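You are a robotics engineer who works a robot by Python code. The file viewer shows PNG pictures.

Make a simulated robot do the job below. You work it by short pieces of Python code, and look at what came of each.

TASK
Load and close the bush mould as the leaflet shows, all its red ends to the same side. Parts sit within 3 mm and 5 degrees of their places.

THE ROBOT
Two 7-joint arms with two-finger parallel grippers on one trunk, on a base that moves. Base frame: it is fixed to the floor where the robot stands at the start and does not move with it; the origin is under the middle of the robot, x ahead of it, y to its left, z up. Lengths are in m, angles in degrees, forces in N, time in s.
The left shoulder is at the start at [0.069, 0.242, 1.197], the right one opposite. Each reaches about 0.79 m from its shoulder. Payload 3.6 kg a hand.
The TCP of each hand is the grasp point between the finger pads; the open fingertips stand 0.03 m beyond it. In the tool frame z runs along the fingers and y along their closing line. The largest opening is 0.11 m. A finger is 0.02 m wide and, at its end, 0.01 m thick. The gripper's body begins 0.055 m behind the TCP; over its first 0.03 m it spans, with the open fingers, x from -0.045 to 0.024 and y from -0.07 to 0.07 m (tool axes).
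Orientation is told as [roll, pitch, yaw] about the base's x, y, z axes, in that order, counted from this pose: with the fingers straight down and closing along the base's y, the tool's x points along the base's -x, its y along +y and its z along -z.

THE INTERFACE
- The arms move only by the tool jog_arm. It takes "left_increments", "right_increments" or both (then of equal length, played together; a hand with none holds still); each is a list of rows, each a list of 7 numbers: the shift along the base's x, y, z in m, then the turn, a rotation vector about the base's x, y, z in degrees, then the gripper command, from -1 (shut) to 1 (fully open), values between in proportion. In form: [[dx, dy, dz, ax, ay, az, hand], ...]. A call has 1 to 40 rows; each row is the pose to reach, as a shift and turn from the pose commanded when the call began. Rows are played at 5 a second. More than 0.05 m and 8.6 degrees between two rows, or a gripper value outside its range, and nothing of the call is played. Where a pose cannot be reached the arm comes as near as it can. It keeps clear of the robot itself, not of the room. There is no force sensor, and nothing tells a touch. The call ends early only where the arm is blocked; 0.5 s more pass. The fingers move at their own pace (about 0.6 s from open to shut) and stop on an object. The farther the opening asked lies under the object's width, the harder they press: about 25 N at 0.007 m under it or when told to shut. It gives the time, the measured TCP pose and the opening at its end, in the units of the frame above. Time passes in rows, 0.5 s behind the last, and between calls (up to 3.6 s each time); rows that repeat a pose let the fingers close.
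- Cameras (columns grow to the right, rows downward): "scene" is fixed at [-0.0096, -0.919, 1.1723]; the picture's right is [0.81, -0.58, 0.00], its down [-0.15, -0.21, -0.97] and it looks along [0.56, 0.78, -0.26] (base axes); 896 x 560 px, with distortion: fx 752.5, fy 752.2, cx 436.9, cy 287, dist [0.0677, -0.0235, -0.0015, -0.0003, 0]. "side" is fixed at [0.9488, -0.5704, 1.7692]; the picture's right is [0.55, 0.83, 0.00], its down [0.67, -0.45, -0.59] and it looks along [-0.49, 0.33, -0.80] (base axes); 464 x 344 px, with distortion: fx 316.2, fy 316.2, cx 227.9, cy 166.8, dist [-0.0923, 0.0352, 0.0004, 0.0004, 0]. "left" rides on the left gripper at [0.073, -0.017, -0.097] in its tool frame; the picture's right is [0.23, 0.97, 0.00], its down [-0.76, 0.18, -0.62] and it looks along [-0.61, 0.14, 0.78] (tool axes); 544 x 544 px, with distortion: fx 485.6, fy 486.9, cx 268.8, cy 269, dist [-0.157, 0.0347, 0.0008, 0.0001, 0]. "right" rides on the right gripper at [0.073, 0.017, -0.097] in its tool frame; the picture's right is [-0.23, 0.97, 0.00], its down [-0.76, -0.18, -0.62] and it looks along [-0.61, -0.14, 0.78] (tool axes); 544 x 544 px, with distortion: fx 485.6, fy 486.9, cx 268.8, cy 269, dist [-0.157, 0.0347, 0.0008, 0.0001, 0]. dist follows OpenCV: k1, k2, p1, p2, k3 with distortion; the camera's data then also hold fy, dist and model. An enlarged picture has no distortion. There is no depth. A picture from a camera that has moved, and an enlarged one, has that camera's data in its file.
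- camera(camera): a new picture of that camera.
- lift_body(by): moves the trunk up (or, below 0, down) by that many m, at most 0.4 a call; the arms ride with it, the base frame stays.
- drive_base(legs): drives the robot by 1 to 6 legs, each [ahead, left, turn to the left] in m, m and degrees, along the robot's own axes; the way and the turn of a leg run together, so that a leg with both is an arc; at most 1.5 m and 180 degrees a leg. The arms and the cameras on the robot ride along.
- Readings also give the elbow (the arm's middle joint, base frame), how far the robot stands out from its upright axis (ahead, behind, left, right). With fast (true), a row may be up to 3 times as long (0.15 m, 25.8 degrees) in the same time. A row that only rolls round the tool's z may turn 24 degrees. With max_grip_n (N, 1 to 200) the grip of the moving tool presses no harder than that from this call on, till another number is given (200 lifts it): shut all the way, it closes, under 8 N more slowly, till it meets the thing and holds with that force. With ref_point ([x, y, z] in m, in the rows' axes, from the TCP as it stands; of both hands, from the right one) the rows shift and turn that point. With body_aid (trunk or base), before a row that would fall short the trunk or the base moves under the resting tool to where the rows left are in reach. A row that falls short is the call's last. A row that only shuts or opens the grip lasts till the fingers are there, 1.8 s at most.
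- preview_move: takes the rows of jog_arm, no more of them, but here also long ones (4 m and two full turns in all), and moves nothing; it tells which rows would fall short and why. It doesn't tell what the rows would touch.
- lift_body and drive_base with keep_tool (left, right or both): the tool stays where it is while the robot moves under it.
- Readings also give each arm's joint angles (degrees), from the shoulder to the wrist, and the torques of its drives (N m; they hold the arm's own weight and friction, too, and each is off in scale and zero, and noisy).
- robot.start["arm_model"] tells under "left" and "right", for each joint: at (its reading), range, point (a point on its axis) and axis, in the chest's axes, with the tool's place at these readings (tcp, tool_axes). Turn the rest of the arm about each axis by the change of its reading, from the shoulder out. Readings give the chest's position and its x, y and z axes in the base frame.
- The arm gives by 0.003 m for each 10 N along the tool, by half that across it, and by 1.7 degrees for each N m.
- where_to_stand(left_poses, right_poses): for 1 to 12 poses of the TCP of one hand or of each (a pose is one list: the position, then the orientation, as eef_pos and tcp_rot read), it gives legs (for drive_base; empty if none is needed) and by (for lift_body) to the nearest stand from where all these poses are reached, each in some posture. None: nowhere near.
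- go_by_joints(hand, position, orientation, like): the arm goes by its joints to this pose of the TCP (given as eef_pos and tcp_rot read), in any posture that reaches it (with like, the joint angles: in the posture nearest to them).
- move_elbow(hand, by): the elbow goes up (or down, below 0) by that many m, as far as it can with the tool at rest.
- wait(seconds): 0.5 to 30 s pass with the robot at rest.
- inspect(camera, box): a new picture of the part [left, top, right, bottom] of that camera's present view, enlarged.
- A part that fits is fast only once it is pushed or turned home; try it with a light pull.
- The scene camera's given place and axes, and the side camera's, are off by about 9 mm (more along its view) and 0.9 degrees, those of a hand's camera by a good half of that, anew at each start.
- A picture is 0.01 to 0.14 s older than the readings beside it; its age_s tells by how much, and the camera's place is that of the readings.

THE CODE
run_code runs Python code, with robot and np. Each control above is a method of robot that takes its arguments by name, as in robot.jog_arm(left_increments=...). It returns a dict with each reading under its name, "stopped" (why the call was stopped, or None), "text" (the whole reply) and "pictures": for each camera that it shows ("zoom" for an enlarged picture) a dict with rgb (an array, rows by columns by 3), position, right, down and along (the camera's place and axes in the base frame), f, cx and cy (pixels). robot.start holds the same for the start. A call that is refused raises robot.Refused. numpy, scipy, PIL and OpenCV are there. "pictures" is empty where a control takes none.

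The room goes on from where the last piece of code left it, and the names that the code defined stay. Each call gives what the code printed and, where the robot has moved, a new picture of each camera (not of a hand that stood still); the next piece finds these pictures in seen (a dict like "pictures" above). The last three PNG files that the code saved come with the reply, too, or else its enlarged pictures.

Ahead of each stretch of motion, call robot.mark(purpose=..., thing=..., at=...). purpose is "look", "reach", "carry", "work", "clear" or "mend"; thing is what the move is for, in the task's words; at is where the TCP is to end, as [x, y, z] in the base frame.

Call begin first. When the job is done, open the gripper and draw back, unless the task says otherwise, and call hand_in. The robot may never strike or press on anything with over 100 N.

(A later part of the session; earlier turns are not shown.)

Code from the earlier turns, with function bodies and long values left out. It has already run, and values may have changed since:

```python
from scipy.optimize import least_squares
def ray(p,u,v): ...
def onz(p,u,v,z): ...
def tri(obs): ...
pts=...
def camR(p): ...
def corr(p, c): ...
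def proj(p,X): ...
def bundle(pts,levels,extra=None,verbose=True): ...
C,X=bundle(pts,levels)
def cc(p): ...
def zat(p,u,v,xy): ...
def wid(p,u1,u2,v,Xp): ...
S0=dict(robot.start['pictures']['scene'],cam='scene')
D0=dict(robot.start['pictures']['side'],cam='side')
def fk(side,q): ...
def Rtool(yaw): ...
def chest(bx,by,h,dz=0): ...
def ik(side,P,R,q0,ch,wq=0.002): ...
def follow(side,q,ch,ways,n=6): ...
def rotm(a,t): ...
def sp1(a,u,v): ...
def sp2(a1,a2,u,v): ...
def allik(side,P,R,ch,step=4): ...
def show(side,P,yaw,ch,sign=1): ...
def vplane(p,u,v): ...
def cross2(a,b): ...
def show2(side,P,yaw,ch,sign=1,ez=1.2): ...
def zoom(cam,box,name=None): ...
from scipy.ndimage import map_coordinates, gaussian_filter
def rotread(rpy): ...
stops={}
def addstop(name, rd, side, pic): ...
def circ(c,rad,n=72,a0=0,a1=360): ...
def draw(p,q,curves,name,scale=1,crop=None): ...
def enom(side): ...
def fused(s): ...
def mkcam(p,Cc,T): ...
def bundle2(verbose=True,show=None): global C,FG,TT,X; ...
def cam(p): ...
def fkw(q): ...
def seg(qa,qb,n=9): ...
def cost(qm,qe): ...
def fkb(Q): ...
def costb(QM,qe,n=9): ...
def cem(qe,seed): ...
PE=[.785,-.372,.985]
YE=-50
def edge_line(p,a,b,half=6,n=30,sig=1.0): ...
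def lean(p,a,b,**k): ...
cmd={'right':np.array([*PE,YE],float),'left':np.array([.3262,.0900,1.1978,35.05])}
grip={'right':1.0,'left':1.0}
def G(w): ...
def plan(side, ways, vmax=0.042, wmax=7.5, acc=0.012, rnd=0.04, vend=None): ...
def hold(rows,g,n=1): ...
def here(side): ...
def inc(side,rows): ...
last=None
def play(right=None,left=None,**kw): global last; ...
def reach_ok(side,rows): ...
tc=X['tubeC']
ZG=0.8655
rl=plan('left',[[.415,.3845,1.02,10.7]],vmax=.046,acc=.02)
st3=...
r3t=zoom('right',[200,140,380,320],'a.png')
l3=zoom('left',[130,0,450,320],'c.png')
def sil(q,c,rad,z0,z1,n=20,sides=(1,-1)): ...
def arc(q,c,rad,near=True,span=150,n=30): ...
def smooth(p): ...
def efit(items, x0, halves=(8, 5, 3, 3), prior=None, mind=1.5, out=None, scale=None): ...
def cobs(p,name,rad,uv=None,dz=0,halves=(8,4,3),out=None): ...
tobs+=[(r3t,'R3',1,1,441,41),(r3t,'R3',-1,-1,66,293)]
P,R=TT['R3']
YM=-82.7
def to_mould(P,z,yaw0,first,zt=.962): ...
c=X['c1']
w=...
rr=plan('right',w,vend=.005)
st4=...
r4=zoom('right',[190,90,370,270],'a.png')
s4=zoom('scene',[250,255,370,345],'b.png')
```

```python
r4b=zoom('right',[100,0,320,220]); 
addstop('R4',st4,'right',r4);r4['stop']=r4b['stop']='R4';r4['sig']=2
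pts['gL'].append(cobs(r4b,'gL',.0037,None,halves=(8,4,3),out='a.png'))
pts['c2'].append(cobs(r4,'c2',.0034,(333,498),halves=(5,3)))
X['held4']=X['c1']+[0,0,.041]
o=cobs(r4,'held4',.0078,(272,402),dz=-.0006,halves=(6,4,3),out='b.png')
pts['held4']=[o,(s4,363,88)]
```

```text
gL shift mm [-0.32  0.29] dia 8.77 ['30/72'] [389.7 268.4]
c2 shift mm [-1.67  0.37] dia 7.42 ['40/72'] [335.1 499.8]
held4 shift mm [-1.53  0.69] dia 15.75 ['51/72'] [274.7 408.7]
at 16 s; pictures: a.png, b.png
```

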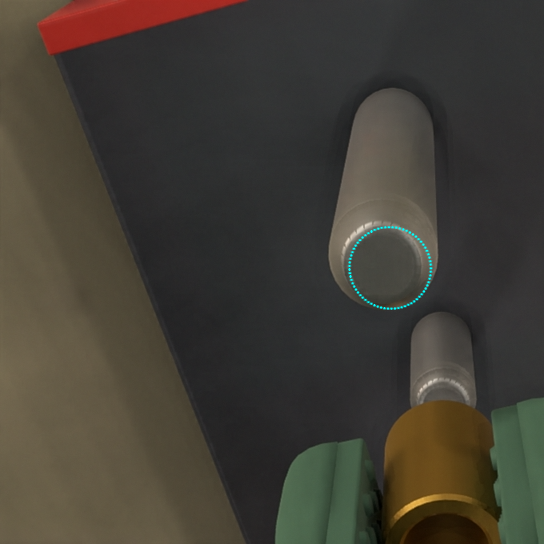

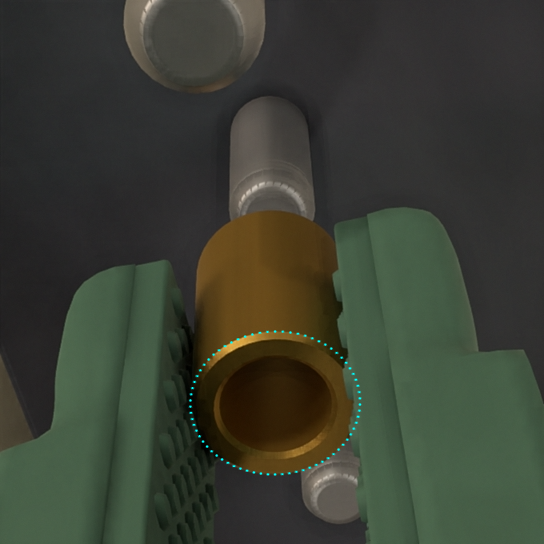

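```python
pts['gL'][-1]=(r4b,383,263);pts['c2'][-1]=(r4,333,498);pts['cornerNL'].append((r4b,50,54));r4b['sig']=1.5
bundle2(show=['gL','c1','c2','c3','gR','held4','cornerNL'])
ZB=X['cornerNL'][2];print('base top',ZB)
def pin_items(i,rad,ztop):
    fh=lambda x,q:sil(q,x[i:i+2],rad,ZB+.002,ztop-.004)+[arc(q,[x[i],x[i+1],ZB],rad,True,140)]
    fs=lambda x,q:sil(q,x[i:i+2],rad,ZB+.002,ztop-.003)
    return fh,fs
fh,fs=pin_items(0,.005,X['c1'][2])
xp,info=efit([(r4,cam(r4),fh),(s4,cam(s4),fs)],X['c1'][:2],halves=(4,3,2),mind=.7);print('pin',xp,info)
RT=.0079;HT=.0255
def tube_h(x,q): return [circ([x[0],x[1],x[2]-.0006],RT,30,YM+180-50,YM+180+50),circ([x[0],x[1],x[2]-.0006],RT,30,YM-50,YM+50),arc(q,[x[0],x[1],x[2]-HT+.0006],RT,True,130)]+sil(q,x,RT,x[2]-HT+.002,x[2]-.018,8)
def tube_s(x,q): return sil(q,x,RT,x[2]-HT+.001,x[2]-.017,12)+[arc(q,[x[0],x[1],x[2]-HT],RT-.0005,True,110),arc(q,[x[0],x[1],x[2]],RT-.0005,False,70,12)]
xt,info=efit([(r4,cam(r4),tube_h),(s4,cam(s4),tube_s)],X['held4'],halves=(5,3,2));print('tube',xt,info,'offset mm',(xt[:2]-xp)*1000)
draw(r4,cam(r4),fh(xp,cam(r4))+tube_h(xt,cam(r4)),'a.png');draw(s4,cam(s4),fs(xp,cam(s4))+tube_s(xt,cam(s4)),'b.png',scale=3,crop=(260,60,500,360))
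P,R=TT['R4'];print('tube in tool',R.T@(xt-P),'tcp',P)
```

```text
scene [ 6.0635  2.5843 -2.0755] [ 0.3331 -1.0193  0.1555] sd [1.3 1.3 1.3] [0.06 0.07 0.06]
side [ 3.6522 -0.551   1.7468] [ 0.0979  0.0775 -0.3386] sd [2.7 3.1 2. ] [0.16 0.14 0.09]
left [ -0.997    1.9746 -12.3488] [-0.2281 -0.1127 -0.5014] sd [0.4 0.6 0.8] [0.11 0.1  0.08]
right [-3.3644  1.7613  1.062 ] [ 0.2861 -0.1453  0.0305] sd [0.3 0.5 0.8] [0.1  0.09 0.1 ]
finger [0.0096 0.0011 0.0302] [[1.9, -1.7], [0.7, -0.2], [-2.3, 0.1], [-1.1, 1.4], [-1.0, -0.8], [-2.1, -0.2], [-1.1, -1.9], [-1.4, 1.2], [0.9, 1.0], [1.0, 0.7], [4.2, -0.7], [1.5, 0.5], [-1.5, -1.9]]
L0 [ 0.39 -0.01 -0.1 ] [-0.02 -0.03 -0.01]
R0 [-0.37 -0.25 -0.05] [-0.01  0.   -0.01]
L1 [-0.31  0.28 -0.09] [0.   0.01 0.03]
R1 [ 0.24  0.05 -0.23] [0.01 0.   0.02]
R2 [-0.2  -0.11  0.03] [-0.02 -0.    0.01]
R3 [-0.23  0.02 -0.08] [ 0.  0. -0.]
L3 [-0.17 -0.23 -0.22] [-0.01  0.02 -0.  ]
R4 [0.73 0.25 1.17] [ 0.03  0.01 -0.  ]
gL [0.4623 0.1793 0.8937] sd [0.5 0.4 1. ] [[0.4, -0.7], [1.9, 1.1], [0.5, 1.1], [1.2, 0.8], [-0.4, 1.2]]
c1 [0.4661 0.1461 0.8611] sd [0.5 0.5 1. ] [[-0.0, -0.4], [0.0, -0.0], [0.2, 1.0], [0.4, -0.4]]
c2 [0.4713 0.1042 0.861 ] sd [0.5 0.5 0.9] [[-0.4, -0.6], [-0.1, -0.7], [-0.6, 0.3], [0.3, 0.0], [1.1, 0.1]]
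c3 [0.477  0.0626 0.8611] sd [0.5 0.5 0.9] [[-0.0, 0.2], [0.1, -0.6], [-0.9, 0.5], [-0.0, 1.0]]
gR [0.481  0.03   0.8941] sd [0.5 0.5 0.9] [[1.2, 1.0], [0.7, -0.2], [-0.4, 0.6], [1.7, -0.4]]
cornerNL [0.4142 0.1958 0.8376] sd [0.5 0.5 1. ] [[1.7, 0.3], [-4.3, -0.3], [-1.0, -0.7], [-1.8, -1.6], [-1.5, -2.4]]
held4 [0.4664 0.1455 0.9013] sd [0.5 0.6 1. ] [[2.9, 0.8], [-5.9, 0.6]]
base top 0.8375964866680624
pin [0.4666 0.1468] ['70/70', '38/40']
tube [0.466  0.1452 0.9013] ['41/106', '37/66'] offset mm [-0.5606 -1.6085]
tube in tool [-0.0023 -0.0006  0.0179] tcp [0.4664 0.1475 0.9191]
at 16 s; pictures: a.png, b.png
```

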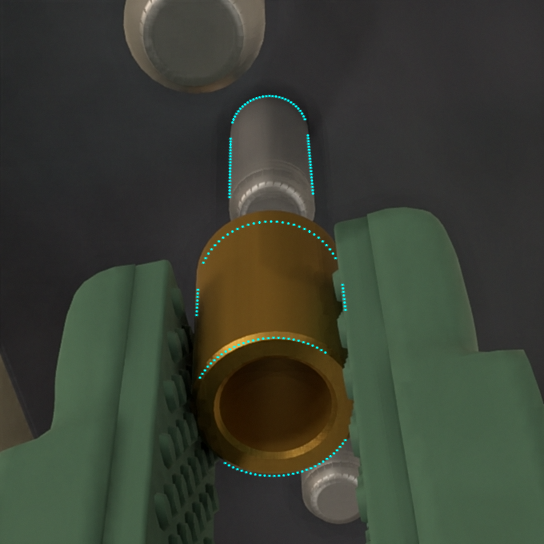

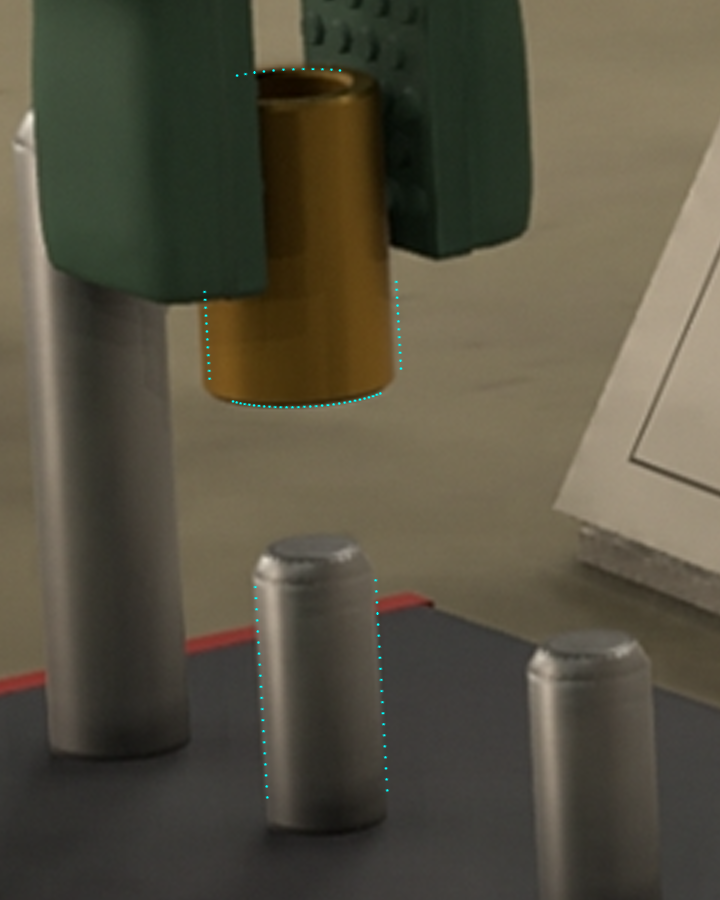

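```python
pts['cornerNL']=pts['cornerNL'][:-1]; pts['held4'][1]=(s4,356.5,88.5)
bundle2(show=['gL','c1','c2','c3','gR','held4','cornerNL'])
ZB=X['cornerNR'][2];print('base top',ZB)
fh,fs=pin_items(0,.005,X['c1'][2])
xp,info=efit([(r4,cam(r4),fh),(s4,cam(s4),fs)],X['c1'][:2],halves=(4,3,2),mind=.7);print('pin',xp,info)
xt,info=efit([(r4,cam(r4),tube_h),(s4,cam(s4),tube_s)],X['held4'],halves=(5,3,2));print('tube',xt,info,'offset mm',(xt[:2]-xp)*1000)
draw(r4,cam(r4),fh(xp,cam(r4))+tube_h(xt,cam(r4)),'a.png');draw(s4,cam(s4),fs(xp,cam(s4))+tube_s(xt,cam(s4)),'b.png',scale=3,crop=(260,60,500,360))
P,R=TT['R4'];print('tube in tool',R.T@(xt-P),'tcp',P)
```

```text
scene [ 6.4135  2.14   -1.7577] [ 0.3442 -1.0442  0.2194] sd [1.3 1.3 1.3] [0.06 0.07 0.06]
side [ 3.1231 -0.1515  1.4644] [ 0.1376  0.1403 -0.3652] sd [2.6 3.1 2. ] [0.16 0.14 0.09]
left [ -1.2787   1.5761 -11.8835] [-0.3651 -0.0188 -0.4771] sd [0.4 0.5 0.8] [0.11 0.1  0.08]
right [-3.6998  1.3734  2.1039] [ 0.1995 -0.0057  0.0606] sd [0.3 0.5 0.8] [0.1  0.09 0.1 ]
finger [0.0096 0.0008 0.0302] [[0.0, -1.3], [-0.9, 0.5], [-0.5, 0.0], [0.1, 1.5], [0.2, -0.1], [-3.0, -0.1], [-0.4, -1.7], [-0.8, 1.1], [-0.1, 0.5], [0.0, -0.3], [3.4, 0.4], [0.4, 0.9], [-0.7, -1.7]]
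L0 [ 0.27  0.05 -0.09] [-0.   -0.02 -0.01]
R0 [-0.45 -0.2  -0.13] [-0.01  0.01 -0.01]
L1 [-0.18  0.13  0.14] [-0.   -0.    0.03]
R1 [ 0.21 -0.07 -0.06] [0.01 0.   0.01]
R2 [-0.42  0.22  0.03] [-0.    0.01  0.01]
R3 [-0.06  0.07 -0.06] [ 0.  0. -0.]
L3 [-0.08  0.1  -0.01] [ 0.    0.01 -0.  ]
R4 [ 0.74 -0.31  0.21] [-0.   -0.01  0.01]
gL [0.4624 0.1793 0.8947] sd [0.5 0.4 0.9] [[0.9, -0.8], [0.7, 0.9], [-0.4, 1.1], [0.3, -0.0], [-0.8, 0.2]]
c1 [0.4664 0.1469 0.8618] sd [0.5 0.6 0.9] [[-0.0, -0.3], [0.1, -0.1], [0.2, 1.1], [0.3, -0.4]]
c2 [0.4715 0.105  0.8618] sd [0.5 0.5 0.9] [[-0.7, -0.6], [-0.2, -0.9], [-0.7, 0.2], [0.2, -0.2], [1.7, -0.1]]
c3 [0.4772 0.0634 0.8618] sd [0.5 0.5 0.9] [[-0.2, 0.0], [0.0, -0.6], [-0.7, 0.4], [-0.3, 1.0]]
gR [0.4812 0.0308 0.8949] sd [0.5 0.5 0.9] [[0.8, 0.4], [0.5, 0.1], [-0.3, 0.3], [1.0, -0.4]]
cornerNL [0.4145 0.1982 0.838 ] sd [0.5 0.6 1. ] [[-0.0, 0.5], [-1.1, -0.0], [0.6, -1.1], [0.4, 0.4]]
held4 [0.4663 0.1462 0.9021] sd [0.5 0.5 0.9] [[1.0, 0.3], [-1.0, 0.2]]
base top 0.8379232157520129
pin [0.4667 0.1464] ['70/70', '4/40']
tube [0.4661 0.1463 0.902 ] ['68/106', '61/66'] offset mm [-0.5756 -0.1175]
tube in tool [-0.0006 -0.0003  0.0162] tcp [0.4664 0.147  0.9182]
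at 16 s; pictures: a.png, b.png
```

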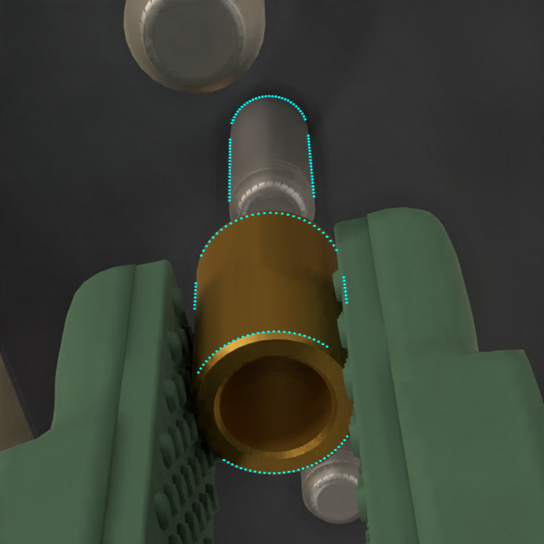

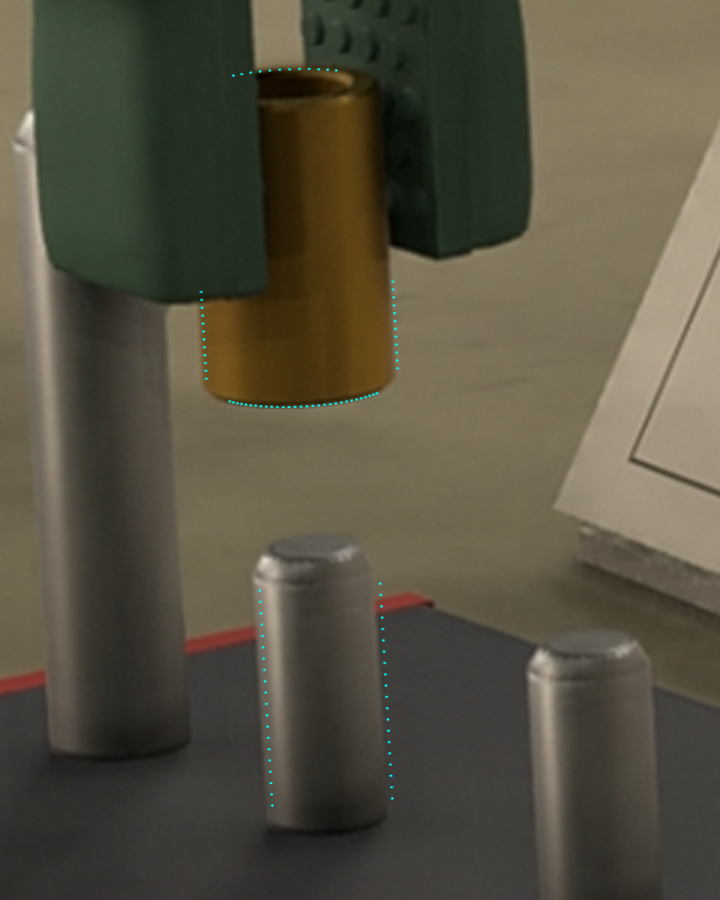

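```python
P=cmd['right'][:2]+[.0004,.0004]
rr=plan('right',[[*P,.908,YM],[*P,.8802,YM]],vmax=.006,acc=.004,rnd=.003)
st5=play(right=rr)
r5=zoom('right',[190,90,370,270],'a.png'); s5=zoom('scene',[250,255,370,345],'b.png')
```

```text
right rows 8 t 18.0 cmd [  0.4669   0.1465   0.8802 -82.7   ] err mm [ 0.3 -0.3  0.4] [-0.3, 0.0, -82.7] w 0.0152 q [77.4, 14.7, -88.3, 95.3, -144.0, 107.2, -15.8] el [0.5688, -0.1261, 1.0851] tq [11.31, -0.87, 7.02, 2.02, -0.19, -0.24, -0.02]
at 18 s; pictures: scene, right, side, a.png, b.png
```

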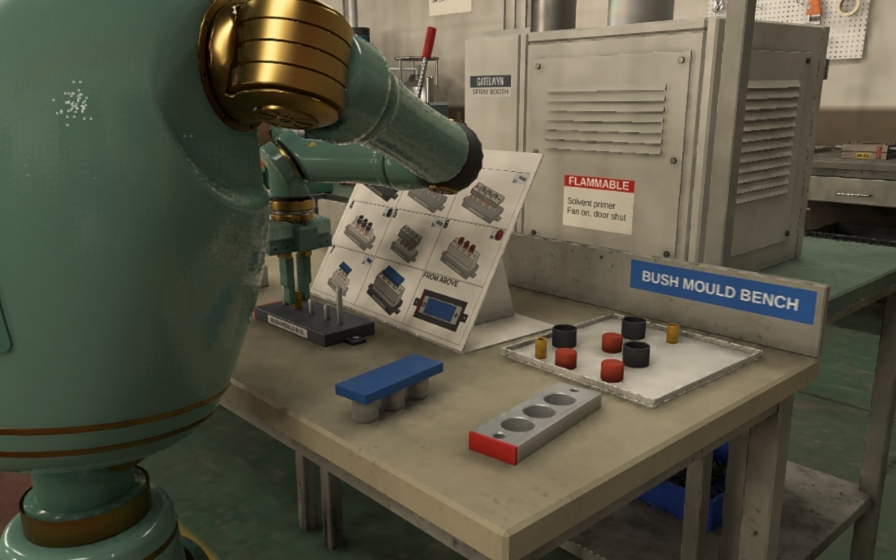

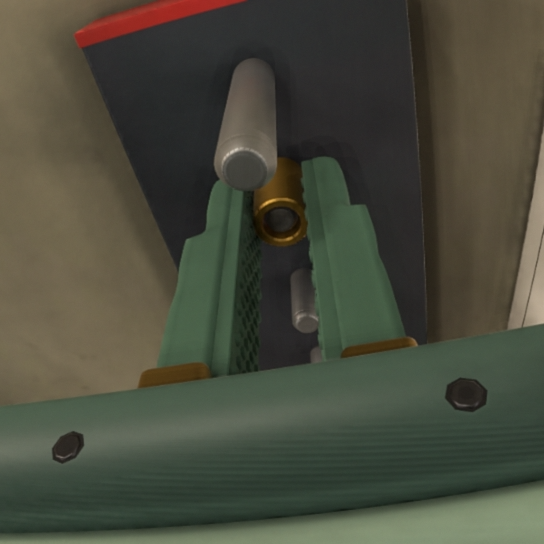

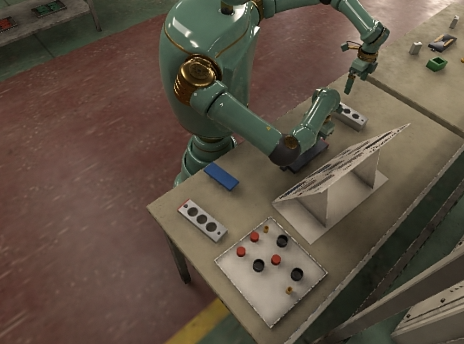

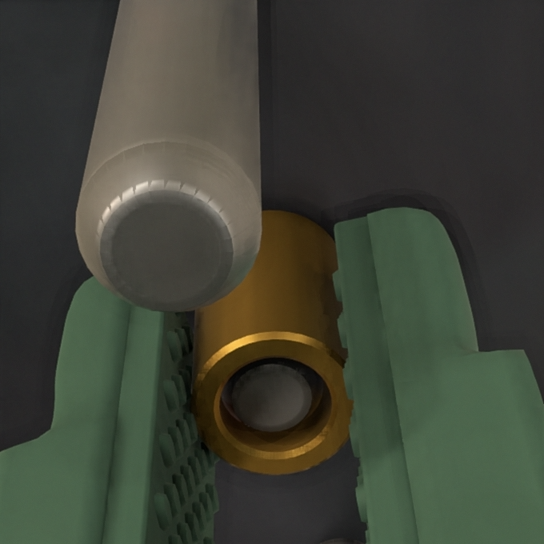

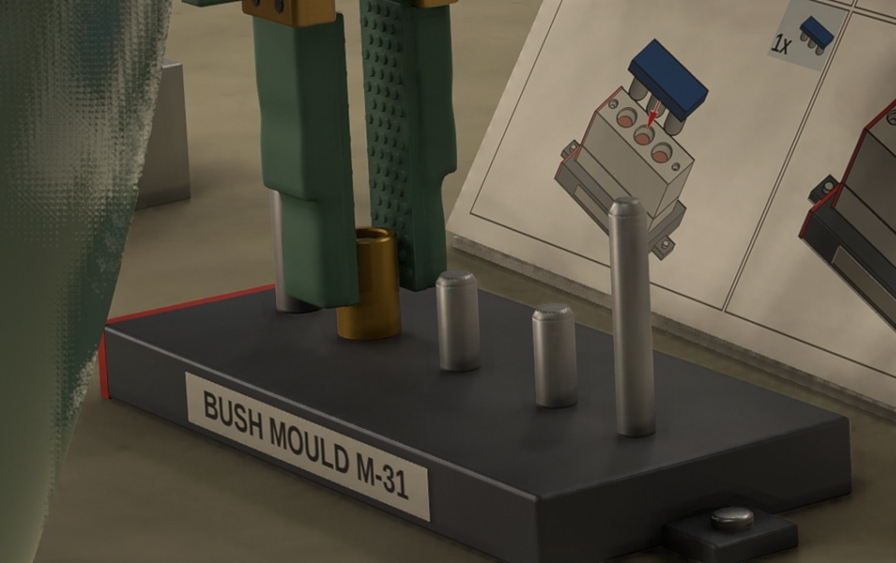

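```python
addstop('R5',st5,'right',r5);r5['stop']='R5';r5['sig']=2
pts['gL'].append((r5,167,248));pts['held5']=[(r5,274.7,408.7),(s5,367,234.5)];X['held5']=X['c1']+[0,0,.002]
def leave_and_fetch(P,zg,yaw,op,thing,prev,zup=.95,via=(.67,-.285),zt=.962,zpre=.05,rel=None):
    c=cmd['right'].copy()
    robot.mark(purpose='clear',thing=prev,at=[c[0],c[1],zup])
    play(right=hold(here('right'),G(rel or op),1)[1:])
    robot.mark(purpose='reach',thing=thing,at=[P[0],P[1],zg])
    w=[[c[0],c[1],zup,YM],[.49,min(.01,c[1]-.06),zt,YM,G(op)],[.545,-.135,zt,YM+(yaw-YM)*.15]]
    if via: w.append([*via,.95,YM+(yaw-YM)*.55])
    w+=[[P[0],P[1],zg+zpre+.015,yaw],[P[0],P[1],zg,yaw]]
    rr=plan('right',w,vend=.004)
    assert reach_ok('right',rr)
    return play(right=rr)
def grip_and_carry(T,zh,thing,wrange,zend,via=(.67,-.285),zt=.962,lift=.06):
    c=cmd['right'].copy()
    robot.mark(purpose='carry',thing=thing,at=[T[0],T[1],zend])
    play(right=hold(here('right'),-1,2)[1:])
    assert wrange[0]<last['right_width']<wrange[1]
    w=[[c[0],c[1],c[2]+lift,c[3]]]
    if via: w.append([*via,.95,YM+(c[3]-YM)*.55])
    w+=[[.545,-.135,zt,YM+(c[3]-YM)*.15],[T[0]+.012,T[1]-.07,zt+.002,YM],[T[0],T[1],zt-.002,YM],[T[0],T[1],zh,YM]]
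    rr=plan('right',w,vend=.005)
    assert reach_ok('right',rr)
    return play(right=rr)
tb=X['tubeB']
st6=leave_and_fetch([tb[0]-.0008,tb[1]-.0006],ZG,-28,.04,'second brass tube','first brass tube')
r6=zoom('right',[190,90,370,270],'a.png')
```

```text
right rows 1 t 18.8 cmd [  0.4669   0.1465   0.8802 -82.7   ] err mm [-0.6  0.2  0.5] [-0.3, 0.0, -82.7] w 0.04 q [77.3, 14.7, -88.3, 95.3, -144.0, 107.1, -15.8] el [0.5688, -0.1261, 1.0851] tq [12.35, -1.08, 7.38, 2.67, 0.03, 0.03, -0.09]
right rows 25 t 24.3 cmd [  0.8418  -0.2797   0.8655 -28.    ] err mm [ 0.7 -0.1  0.2] [0.1, -0.1, -28.0] w 0.04 q [77.3, 63.2, -85.8, 54.9, -114.6, 86.7, -151.0] el [0.58, -0.375, 1.1405] tq [9.75, 2.47, 6.42, -0.62, 0.15, 0.01, -0.12]
at 24 s; pictures: scene, right, side, a.png
```

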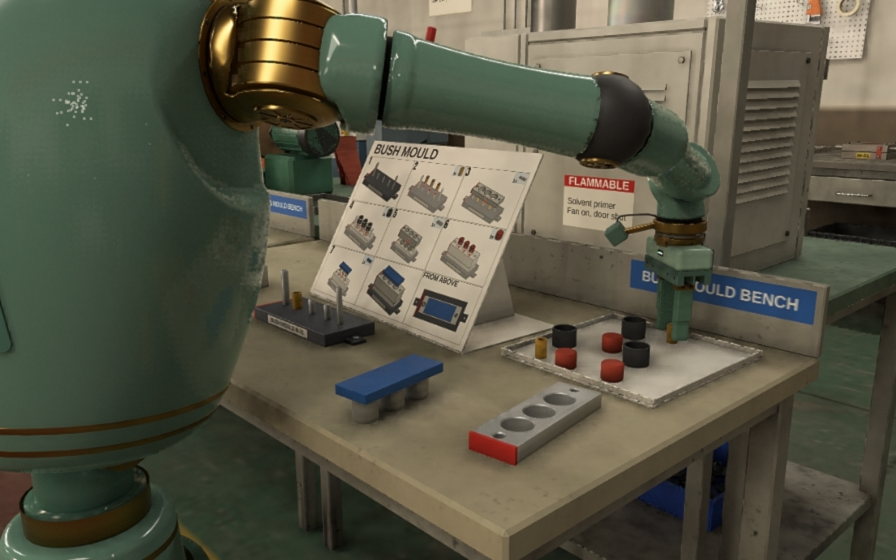

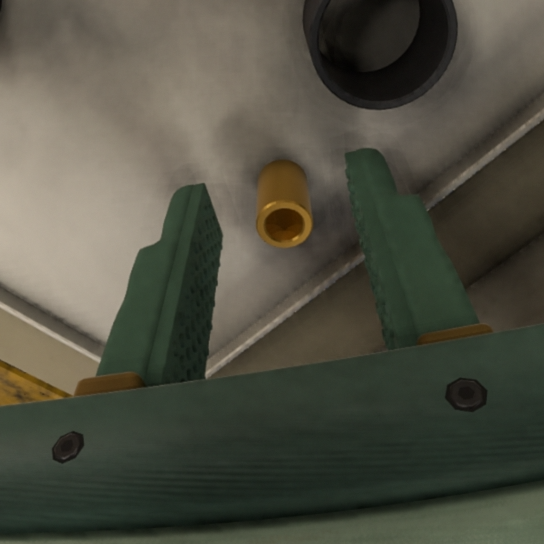

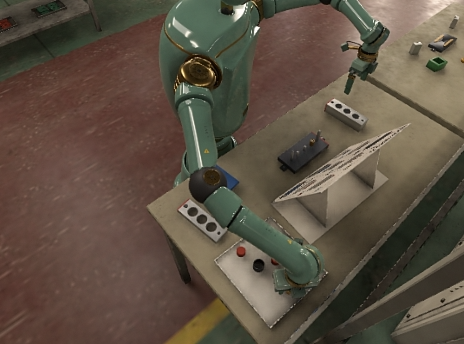

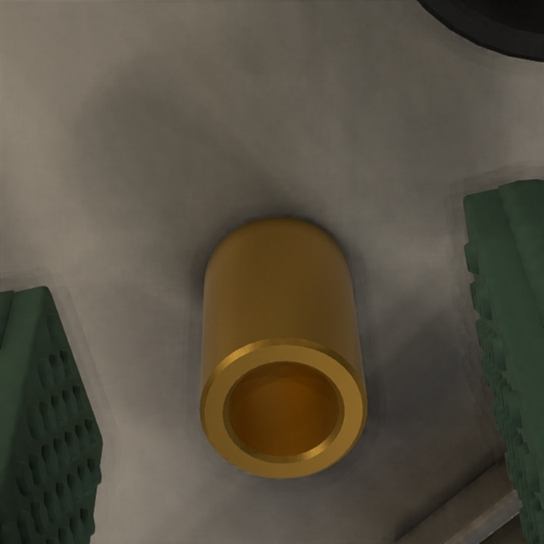

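```python
addstop('R6',st6,'right',r6);r6['stop']='R6';r6['sig']=2
pts['tubeB'].append(cobs(r6,'tubeB',.0079,(284,408),dz=-.0006))
bundle2(show=['c1','c2','c3','tubeA','tubeB'])
off=np.array([0.4669,0.1465])-X['c1'][:2];print(off)
T=X['c2'][:2]+[.0003,0]
st7=grip_and_carry(T,.916,'second brass tube',(.012,.018),.880)
r7=zoom('right',[190,90,370,270]); s7=zoom('scene',[250,255,370,345]);addstop('R7',st7,'right',r7);r7['stop']='R7'
def measure_tube(rp,sp,pin):
    q=cam(rp);qs=cam(sp);P,R=fused(stops[rp['stop']])
    fh,fs=pin_items(0,.005,X[pin][2])
    xs,_=efit([(sp,qs,fs)],X[pin][:2],halves=(4,3,2),mind=.7,prior=lambda x:(x-X[pin][:2])/.002)
    xp,i1=efit([(rp,q,fh)],X[pin][:2],halves=(14,8,4,2),mind=.7)
    t0=P+R@[-.0006,-.0003,.0162]
    ts,i3=efit([(sp,qs,tube_s)],t0,halves=(6,4,2),prior=lambda x:(x-t0)/.002)
    xt,i2=efit([(rp,q,tube_h)],t0,halves=(14,8,4,2),prior=lambda x:[(x[2]-ts[2])/.00003])
    d=xs-qs['position'][:2];d/=np.linalg.norm(d);n=np.array([d[1],-d[0]])
    print('hand: pin',xp,i1,'tube',xt,i2,'offset mm',((xt[:2]-xp)*1000).round(2),'-> along scene right',((xt[:2]-xp)@n*1000).round(2),'| scene says',((ts[:2]-xs)@n*1000).round(2),i3,n)
    draw(rp,q,fh(xp,q)+tube_h(xt,q),'a.png');draw(sp,qs,fs(xs,qs)+tube_s(ts,qs),'b.png',scale=2,crop=(260,60,660,440))
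    return xt,xp
measure_tube(r7,s7,'c2')
```

```text
tubeB shift mm [ 1.46 -0.43] dia 15.81 ['66/72'] [283.1 413.4]
scene [ 6.5025  2.1277 -2.0186] [ 0.3547 -1.0446  0.2092] sd [1.3 1.3 1.2] [0.06 0.07 0.06]
side [ 3.7853 -0.4791  0.7172] [ 0.1231  0.1035 -0.3731] sd [2.6 3.1 1.9] [0.16 0.13 0.09]
left [ -1.2546   1.556  -11.9986] [-0.3778 -0.0276 -0.4882] sd [0.3 0.5 0.8] [0.1  0.09 0.08]
right [-3.6493  1.2462  2.04  ] [0.1451 0.0002 0.0536] sd [0.3 0.5 0.8] [0.09 0.09 0.1 ]
finger [0.0096 0.0008 0.0302] [[-0.1, -1.0], [-1.0, 0.7], [-0.5, 0.3], [0.1, 1.9], [-0.1, 0.3], [-3.3, 0.4], [-0.2, -1.8], [-0.6, 1.0], [-0.1, 0.5], [-0.1, -0.2], [3.0, 1.1], [0.5, 1.2], [-0.9, -1.4]]
L0 [ 0.3   0.04 -0.09] [-0.   -0.02 -0.01]
R0 [-0.48 -0.21 -0.15] [-0.01  0.02 -0.  ]
L1 [-0.2   0.1   0.16] [-0.   -0.    0.03]
R1 [ 0.25 -0.13  0.07] [0.01 0.   0.01]
R2 [-0.33  0.21  0.13] [-0.  0.  0.]
R3 [ 0.07 -0.03  0.04] [-0. -0.  0.]
L3 [-0.06  0.05 -0.  ] [ 0.    0.01 -0.  ]
R4 [ 0.73 -0.57  0.24] [-0.   -0.01  0.01]
R5 [ 0.14  0.31 -0.1 ] [-0. -0.  0.]
R6 [-0.41  0.18 -0.28] [0. 0. 0.]
c1 [0.4664 0.1468 0.862 ] sd [0.5 0.5 0.9] [[-0.0, -0.4], [0.1, -0.1], [0.2, 1.1], [0.3, -0.4]]
c2 [0.4715 0.1049 0.862 ] sd [0.4 0.5 0.9] [[-0.6, -0.6], [-0.2, -0.9], [-0.8, 0.2], [0.1, -0.2], [1.7, -0.3]]
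c3 [0.4772 0.0634 0.862 ] sd [0.5 0.5 0.9] [[-0.2, -0.0], [0.0, -0.6], [-0.8, 0.4], [-0.3, 1.0]]
tubeA [ 0.6515 -0.2181  0.8493] sd [0.8 0.8 0.9] [[0.1, -0.0], [0.0, -0.3]]
tubeB [ 0.8433 -0.2791  0.8494] sd [0.6 0.5 0.9] [[1.0, -1.0], [0.3, 1.0], [0.5, -0.4], [-0.2, -0.7]]
[ 0.0005 -0.0003]
right rows 2 t 25.0 cmd [  0.8418  -0.2797   0.8655 -28.    ] err mm [-0.2 -1.2  0.4] [0.0, 0.0, -28.1] w 0.0149 q [77.3, 63.2, -85.8, 54.6, -114.6, 86.8, -151.2] el [0.58, -0.375, 1.1405] tq [10.3, 2.39, 5.91, 0.19, 0.05, 0.09, -0.04]
right rows 23 t 30.1 cmd [  0.4718   0.1049   0.916  -82.7   ] err mm [-0.7 -0.1 -2. ] [0.1, 0.0, -82.8] w 0.0149 q [80.7, 22.5, -87.5, 107.3, -142.3, 110.6, -13.8] el [0.5906, -0.1596, 1.1093] tq [11.09, -0.92, 7.63, 2.51, 0.01, -0.03, -0.06]
hand: pin [0.4717 0.1047] ['70/70'] tube [0.4718 0.1049 0.8989] ['92/106'] offset mm [0.02 0.16] -> along scene right -0.04 | scene says 0.35 ['61/66'] [ 0.9072 -0.4207]
at 30 s; pictures: scene, right, side, a.png, b.png
```

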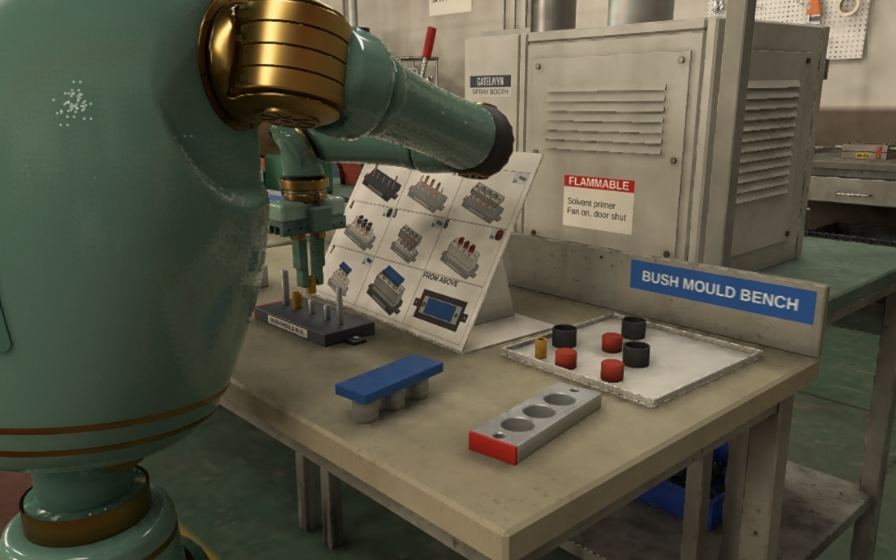

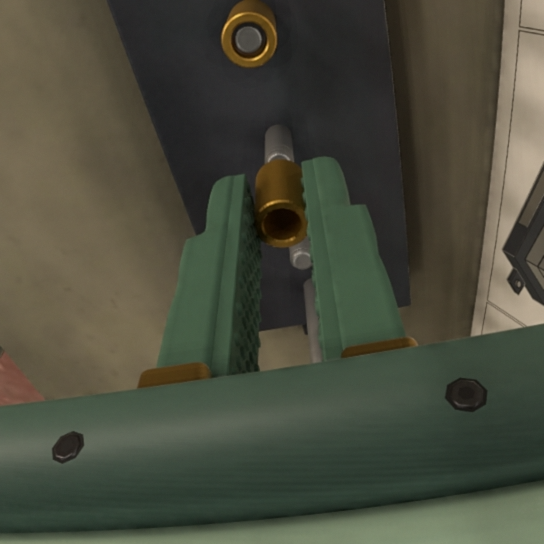

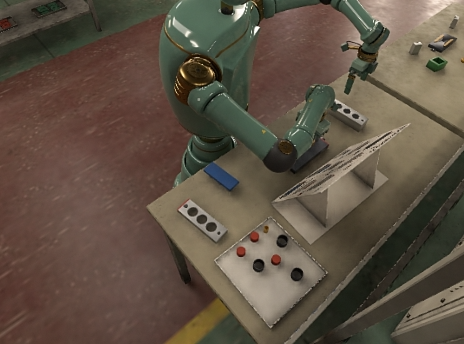

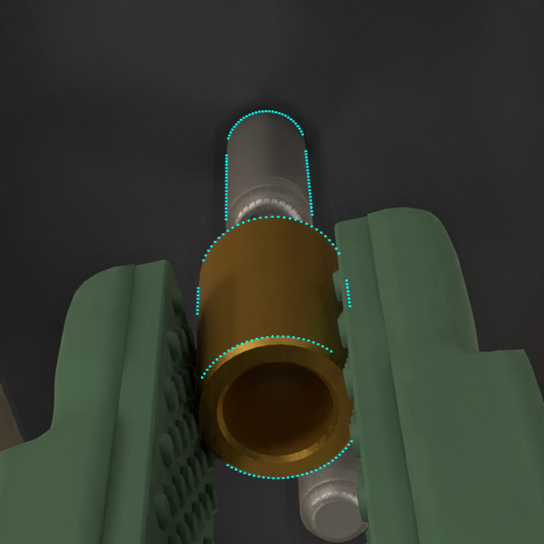

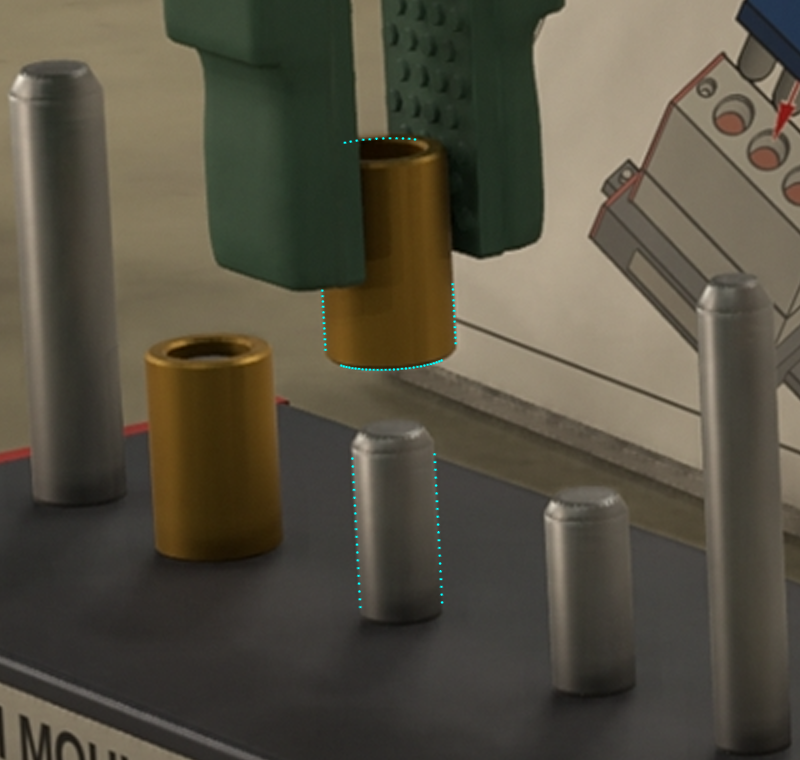

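```python
P=cmd['right'][:2]+[-.0001,.0001]
st8=play(right=plan('right',[[*P,.8808,YM]],vmax=.006,acc=.004))
r8=zoom('right',[190,90,370,270],'a.png'); s8=zoom('scene',[250,255,370,345],'b.png')
```

```text
right rows 7 t 31.7 cmd [  0.4717   0.105    0.8808 -82.7   ] err mm [0.6 1.  1.2] [0.1, 0.0, -82.8] w 0.0149 q [76.4, 22.0, -88.2, 104.7, -145.4, 108.1, -14.2] el [0.5815, -0.1614, 1.0869] tq [10.08, -1.18, 5.8, 1.77, -0.04, -0.07, -0.06]
at 32 s; pictures: scene, right, side, a.png, b.png
```

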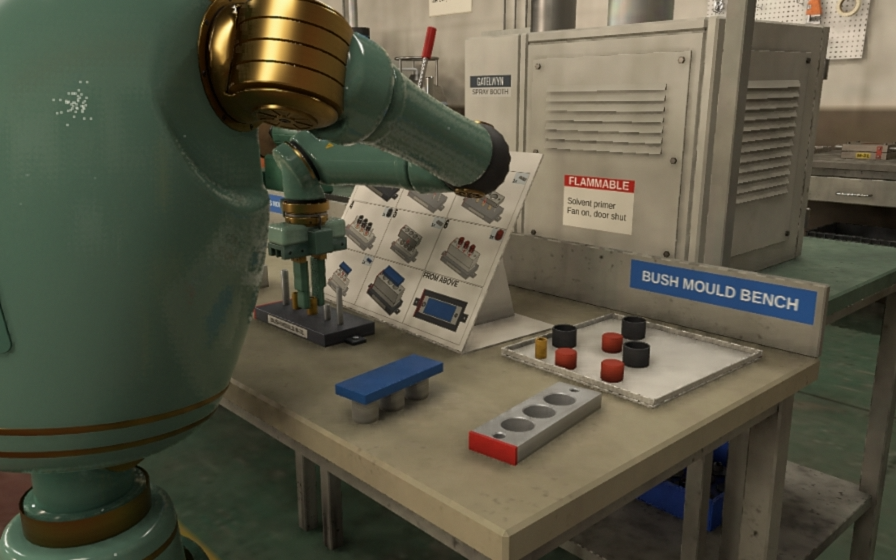

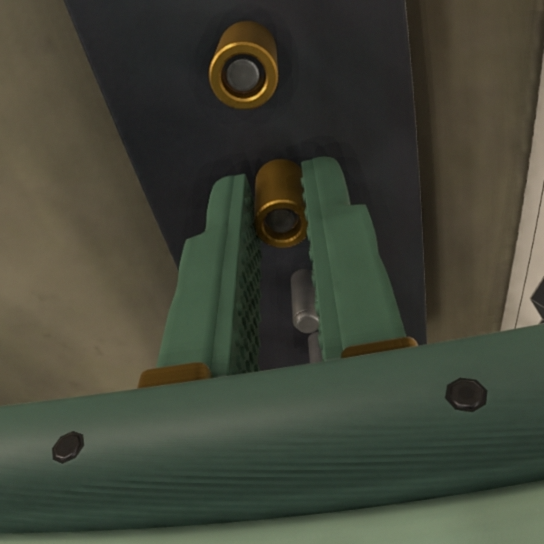

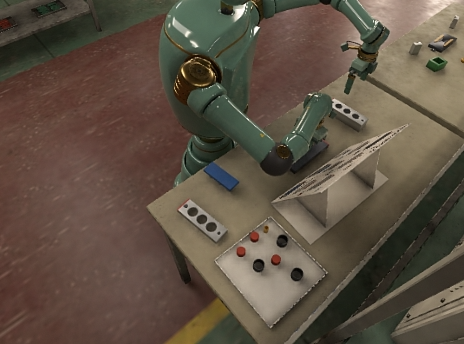

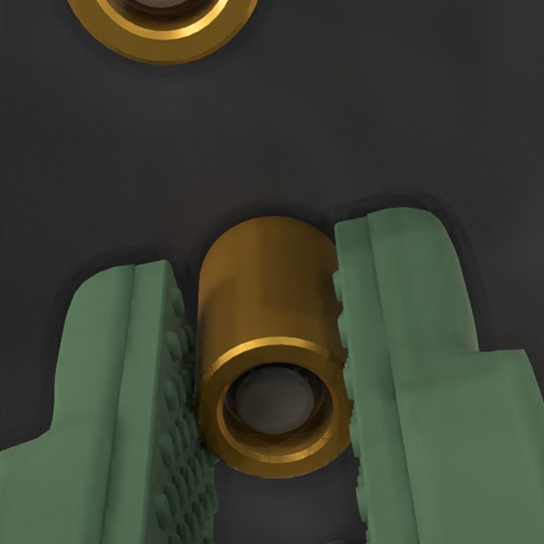

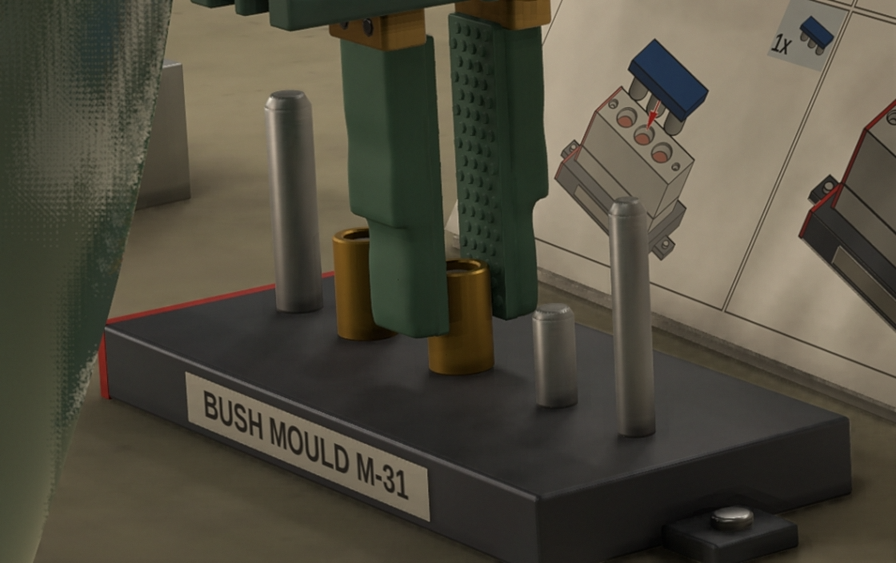

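```python
ZT=ZB-.0188
def cs(u,v,z=None): return onz(cam(S0),u,v,ZT if z is None else z)
LBR=cs(465,352,ZT+.002);LBL=cs(311,294,ZT+.002);LTR=tri([(cam(S0),543,153),(cam(D0),323,191)])[0];print(LBR,LBL,LTR)
e1=LBL-LBR;e2=LTR-LBR
LP=np.array([LBR+a*e1+b*e2 for a in np.linspace(0,1,60) for b in np.linspace(0,1,45)])
LP=np.r_[LP,[LBR+b*e2+[dx,.0,0] for b in np.linspace(0,.6,20) for dx in np.linspace(0,.12,10)]]
from scipy.spatial import cKDTree
LT=cKDTree(LP)
def boxpts(x0,x1,y0,y1,z0,z1,n=5): return np.array([[a,b,c] for a in np.linspace(x0,x1,n) for b in np.linspace(y0,y1,n) for c in np.linspace(z0,z1,n)])
def handpts(w,side='right'):
    h=max(.058,w/2+.016);cy=.017 if side=='right' else -.017
    return np.r_[boxpts(-.045,.024,-h,h,-.125,-.055),boxpts(.055,.1,cy-.022,cy+.022,-.125,-.078),boxpts(-.012,.012,-w/2-.014,w/2+.014,-.055,.03),boxpts(-.04,.04,-.04,.04,-.22,-.125)]
def clear(rows,side='right',extra=None):
    m=[]
    for r in rows:
        Hp=handpts((r[4]+1)*.055 if r[4]>-1 else .035,side)
        if extra is not None: Hp=np.r_[Hp,extra]
        m.append(LT.query(r[:3]+Hp@Rtool(r[3]).T)[0].min())
    return round(min(m),3),int(np.argmin(m))
for n in ('tubeA','slvA','slvB','slvC','slugA','slugB','slugC'):
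    print(n,X[n],[(y,clear([[*X[n][:2],z,y,G(.05)] for z in (.868,.9,.93,.96)])[0]) for y in (-83,-60,-45,-30,-15,0)])
```

```text
[ 0.5859 -0.1367  0.8211] [0.5494 0.2729 0.8211] [ 0.7297 -0.1246  1.0853]
tubeA [ 0.6515 -0.2181  0.8493] [(-83, np.float64(0.002)), (-60, np.float64(0.007)), (-45, np.float64(0.023)), (-30, np.float64(0.025)), (-15, np.float64(0.024)), (0, np.float64(0.028))]
slvA [ 0.7122 -0.1996  0.8492] [(-83, np.float64(0.001)), (-60, np.float64(0.0)), (-45, np.float64(0.001)), (-30, np.float64(0.003)), (-15, np.float64(0.006)), (0, np.float64(0.01))]
slvB [ 0.8194 -0.2303  0.8491] [(-83, np.float64(0.01)), (-60, np.float64(0.002)), (-45, np.float64(0.002)), (-30, np.float64(0.016)), (-15, np.float64(0.036)), (0, np.float64(0.043))]
slvC [ 0.7341 -0.3086  0.8491] [(-83, np.float64(0.074)), (-60, np.float64(0.072)), (-45, np.float64(0.079)), (-30, np.float64(0.094)), (-15, np.float64(0.114)), (0, np.float64(0.118))]
slugA [ 0.6535 -0.2632  0.8448] [(-83, np.float64(0.028)), (-60, np.float64(0.03)), (-45, np.float64(0.051)), (-30, np.float64(0.069)), (-15, np.float64(0.069)), (0, np.float64(0.073))]
slugB [ 0.7482 -0.2548  0.8448] [(-83, np.float64(0.02)), (-60, np.float64(0.018)), (-45, np.float64(0.026)), (-30, np.float64(0.04)), (-15, np.float64(0.06)), (0, np.float64(0.065))]
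slugC [ 0.6687 -0.3279  0.8448] [(-83, np.float64(0.093)), (-60, np.float64(0.091)), (-45, np.float64(0.101)), (-30, np.float64(0.121)), (-15, np.float64(0.134)), (0, np.float64(0.138))]
at 32 s; pictures: none, as the robot has not moved
```

```python
def fetch_rows(P,zg,yaw,op,mids,zup=.95,zt=.962,zpre=.05):
    c=cmd['right'].copy()
    w=[[c[0],c[1],zup,YM],[.49,min(.01,c[1]-.06),zt,YM,G(op)]]+mids+[[P[0],P[1],zg+zpre,yaw],[P[0],P[1],zg,yaw]]
    return plan('right',w,vend=.004)
def fetch(P,zg,yaw,op,mids,thing,prev,rel=None,minclear=.015,**k):
    g0=grip['right'];grip['right']=G(rel or op);rr=fetch_rows(P,zg,yaw,op,mids,**k);grip['right']=g0
    cl=clear(rr);print('leaflet clearance',cl);assert cl[0]>minclear and reach_ok('right',rr)
    c=cmd['right'];robot.mark(purpose='clear',thing=prev,at=[c[0],c[1],k.get('zup',.95)])
    play(right=hold(here('right'),G(rel or op),1)[1:])
    robot.mark(purpose='reach',thing=thing,at=[P[0],P[1],zg])
    return play(right=rr)
def carry(T,zh,mids,thing,wrange,zend,zt=.962,lift=.05,minclear=.015,yawT=None,extra=None,**kw):
    c=cmd['right'].copy();yawT=YM if yawT is None else yawT
    g0=grip['right'];grip['right']=-1
    rr=plan('right',[[c[0],c[1],c[2]+lift,c[3]]]+mids+[[T[0]+.012,T[1]-.07,zt+.002,yawT],[T[0],T[1],zt-.002,yawT],[T[0],T[1],zh,yawT]],vend=.005);grip['right']=g0
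    cl=clear(rr,extra=extra);print('leaflet clearance',cl);assert cl[0]>minclear and reach_ok('right',rr)
    robot.mark(purpose='carry',thing=thing,at=[T[0],T[1],zend])
    play(right=hold(here('right'),-1,2)[1:],**kw)
    assert wrange[0]<last['right_width']<wrange[1]
    return play(right=rr)
ta=X['tubeA']
st9=fetch([ta[0]-.0003,ta[1]-.0003],ZG,-38,.036,[[.545,-.14,.96,-68],[.61,-.215,.945,-46]],'third brass tube','second brass tube')
r9=zoom('right',[190,90,370,270],'a.png');s9=zoom('scene',[440,170,660,400],'b.png')
```

```text
leaflet clearance (np.float64(0.026), 19)
right rows 1 t 32.5 cmd [  0.4717   0.105    0.8808 -82.7   ] err mm [-1.3  1.  -2.3] [0.0, 0.0, -82.8] w 0.0361 q [76.2, 22.0, -88.3, 104.7, -145.6, 107.9, -14.1] el [0.5816, -0.1657, 1.0835] tq [11.53, -0.79, 7.52, 2.92, 0.05, 0.1, -0.01]
right rows 20 t 36.8 cmd [  0.6512  -0.2184   0.8655 -38.    ] err mm [ 1.1 -0.7 -0.4] [-0.1, -0.2, -38.4] w 0.0361 q [74.6, 81.4, -91.6, 113.3, -127.1, 81.7, -95.5] el [0.5324, -0.4575, 1.1652] tq [6.55, 2.49, 6.92, 0.9, 0.07, -0.08, -0.04]
at 37 s; pictures: scene, right, side, a.png, b.png
```

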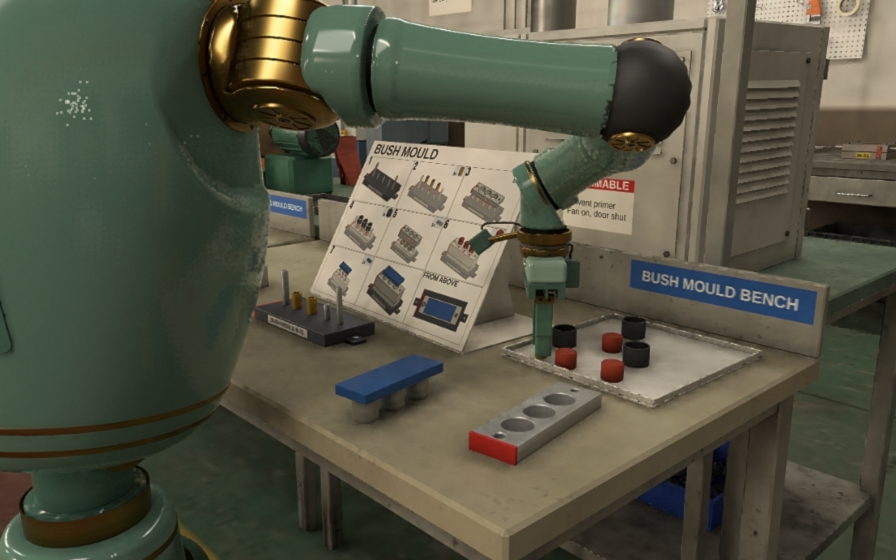

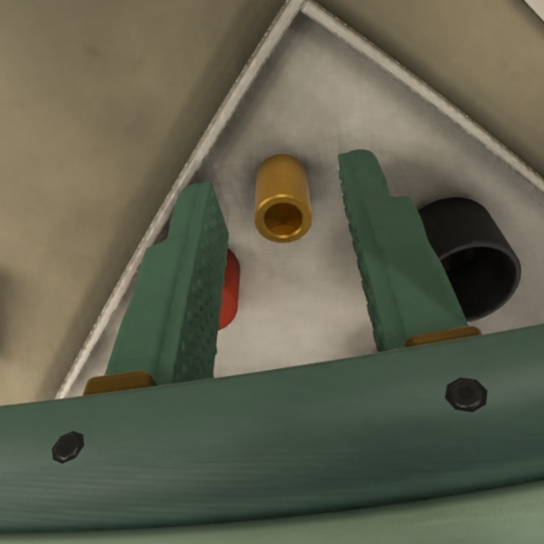

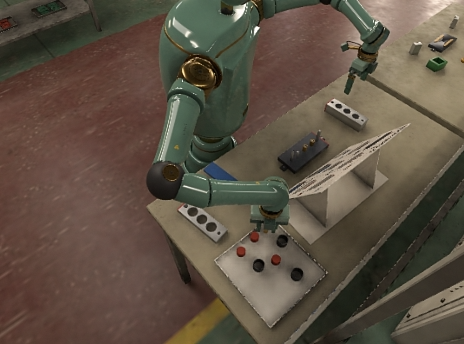

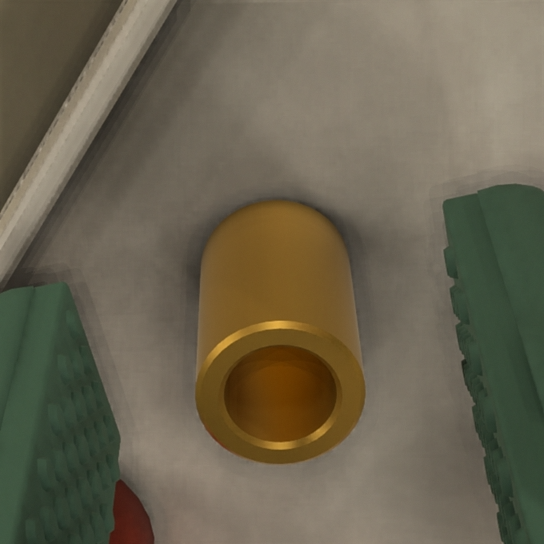

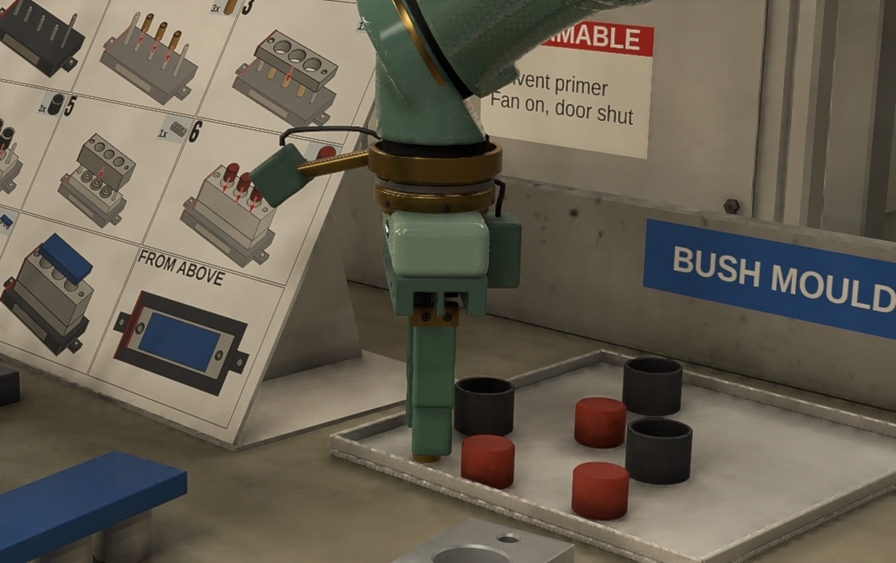

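```python
addstop('R9',st9,'right',r9);r9['stop']='R9';r9['sig']=2
pts['tubeA'].append(cobs(r9,'tubeA',.0079,(280,391),dz=-.0006))
T=X['c3'][:2]+[.0002,-.0008]
st10=carry(T,.916,[[.61,-.215,.945,-46],[.545,-.14,.96,-68]],'third brass tube',(.012,.018),.880)
r10=zoom('right',[190,90,370,270]); s10=zoom('scene',[250,255,370,345]);addstop('R10',st10,'right',r10);r10['stop']='R10'
measure_tube(r10,s10,'c3')
```

```text
tubeA shift mm [ 0.33 -0.18] dia 15.82 ['72/72'] [279.9 398.1]
leaflet clearance (np.float64(0.026), 0)
right rows 2 t 37.5 cmd [  0.6512  -0.2184   0.8655 -38.    ] err mm [ 1.5 -0.6 -0.9] [-0.1, 0.0, -37.9] w 0.015 q [74.6, 81.3, -91.7, 113.1, -127.1, 81.6, -96.1] el [0.5311, -0.4569, 1.1631] tq [6.76, 2.3, 7.03, 1.48, 0.1, 0.11, -0.03]
right rows 17 t 41.9 cmd [  0.4774   0.0626   0.916  -82.7   ] err mm [ 1.9 -0.9  0.1] [-0.1, -0.1, -82.6] w 0.015 q [80.3, 30.3, -87.4, 115.8, -142.3, 110.8, -13.3] el [0.5998, -0.2002, 1.1108] tq [11.33, -0.35, 7.7, 2.47, 0.12, 0.12, -0.03]
hand: pin [0.4772 0.0623] ['70/70'] tube [0.4782 0.0639 0.9016] ['97/106'] offset mm [1.02 1.59] -> along scene right 0.21 | scene says 0.77 ['59/66'] [ 0.8984 -0.4392]
at 42 s; pictures: scene, right, side, a.png, b.png
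```

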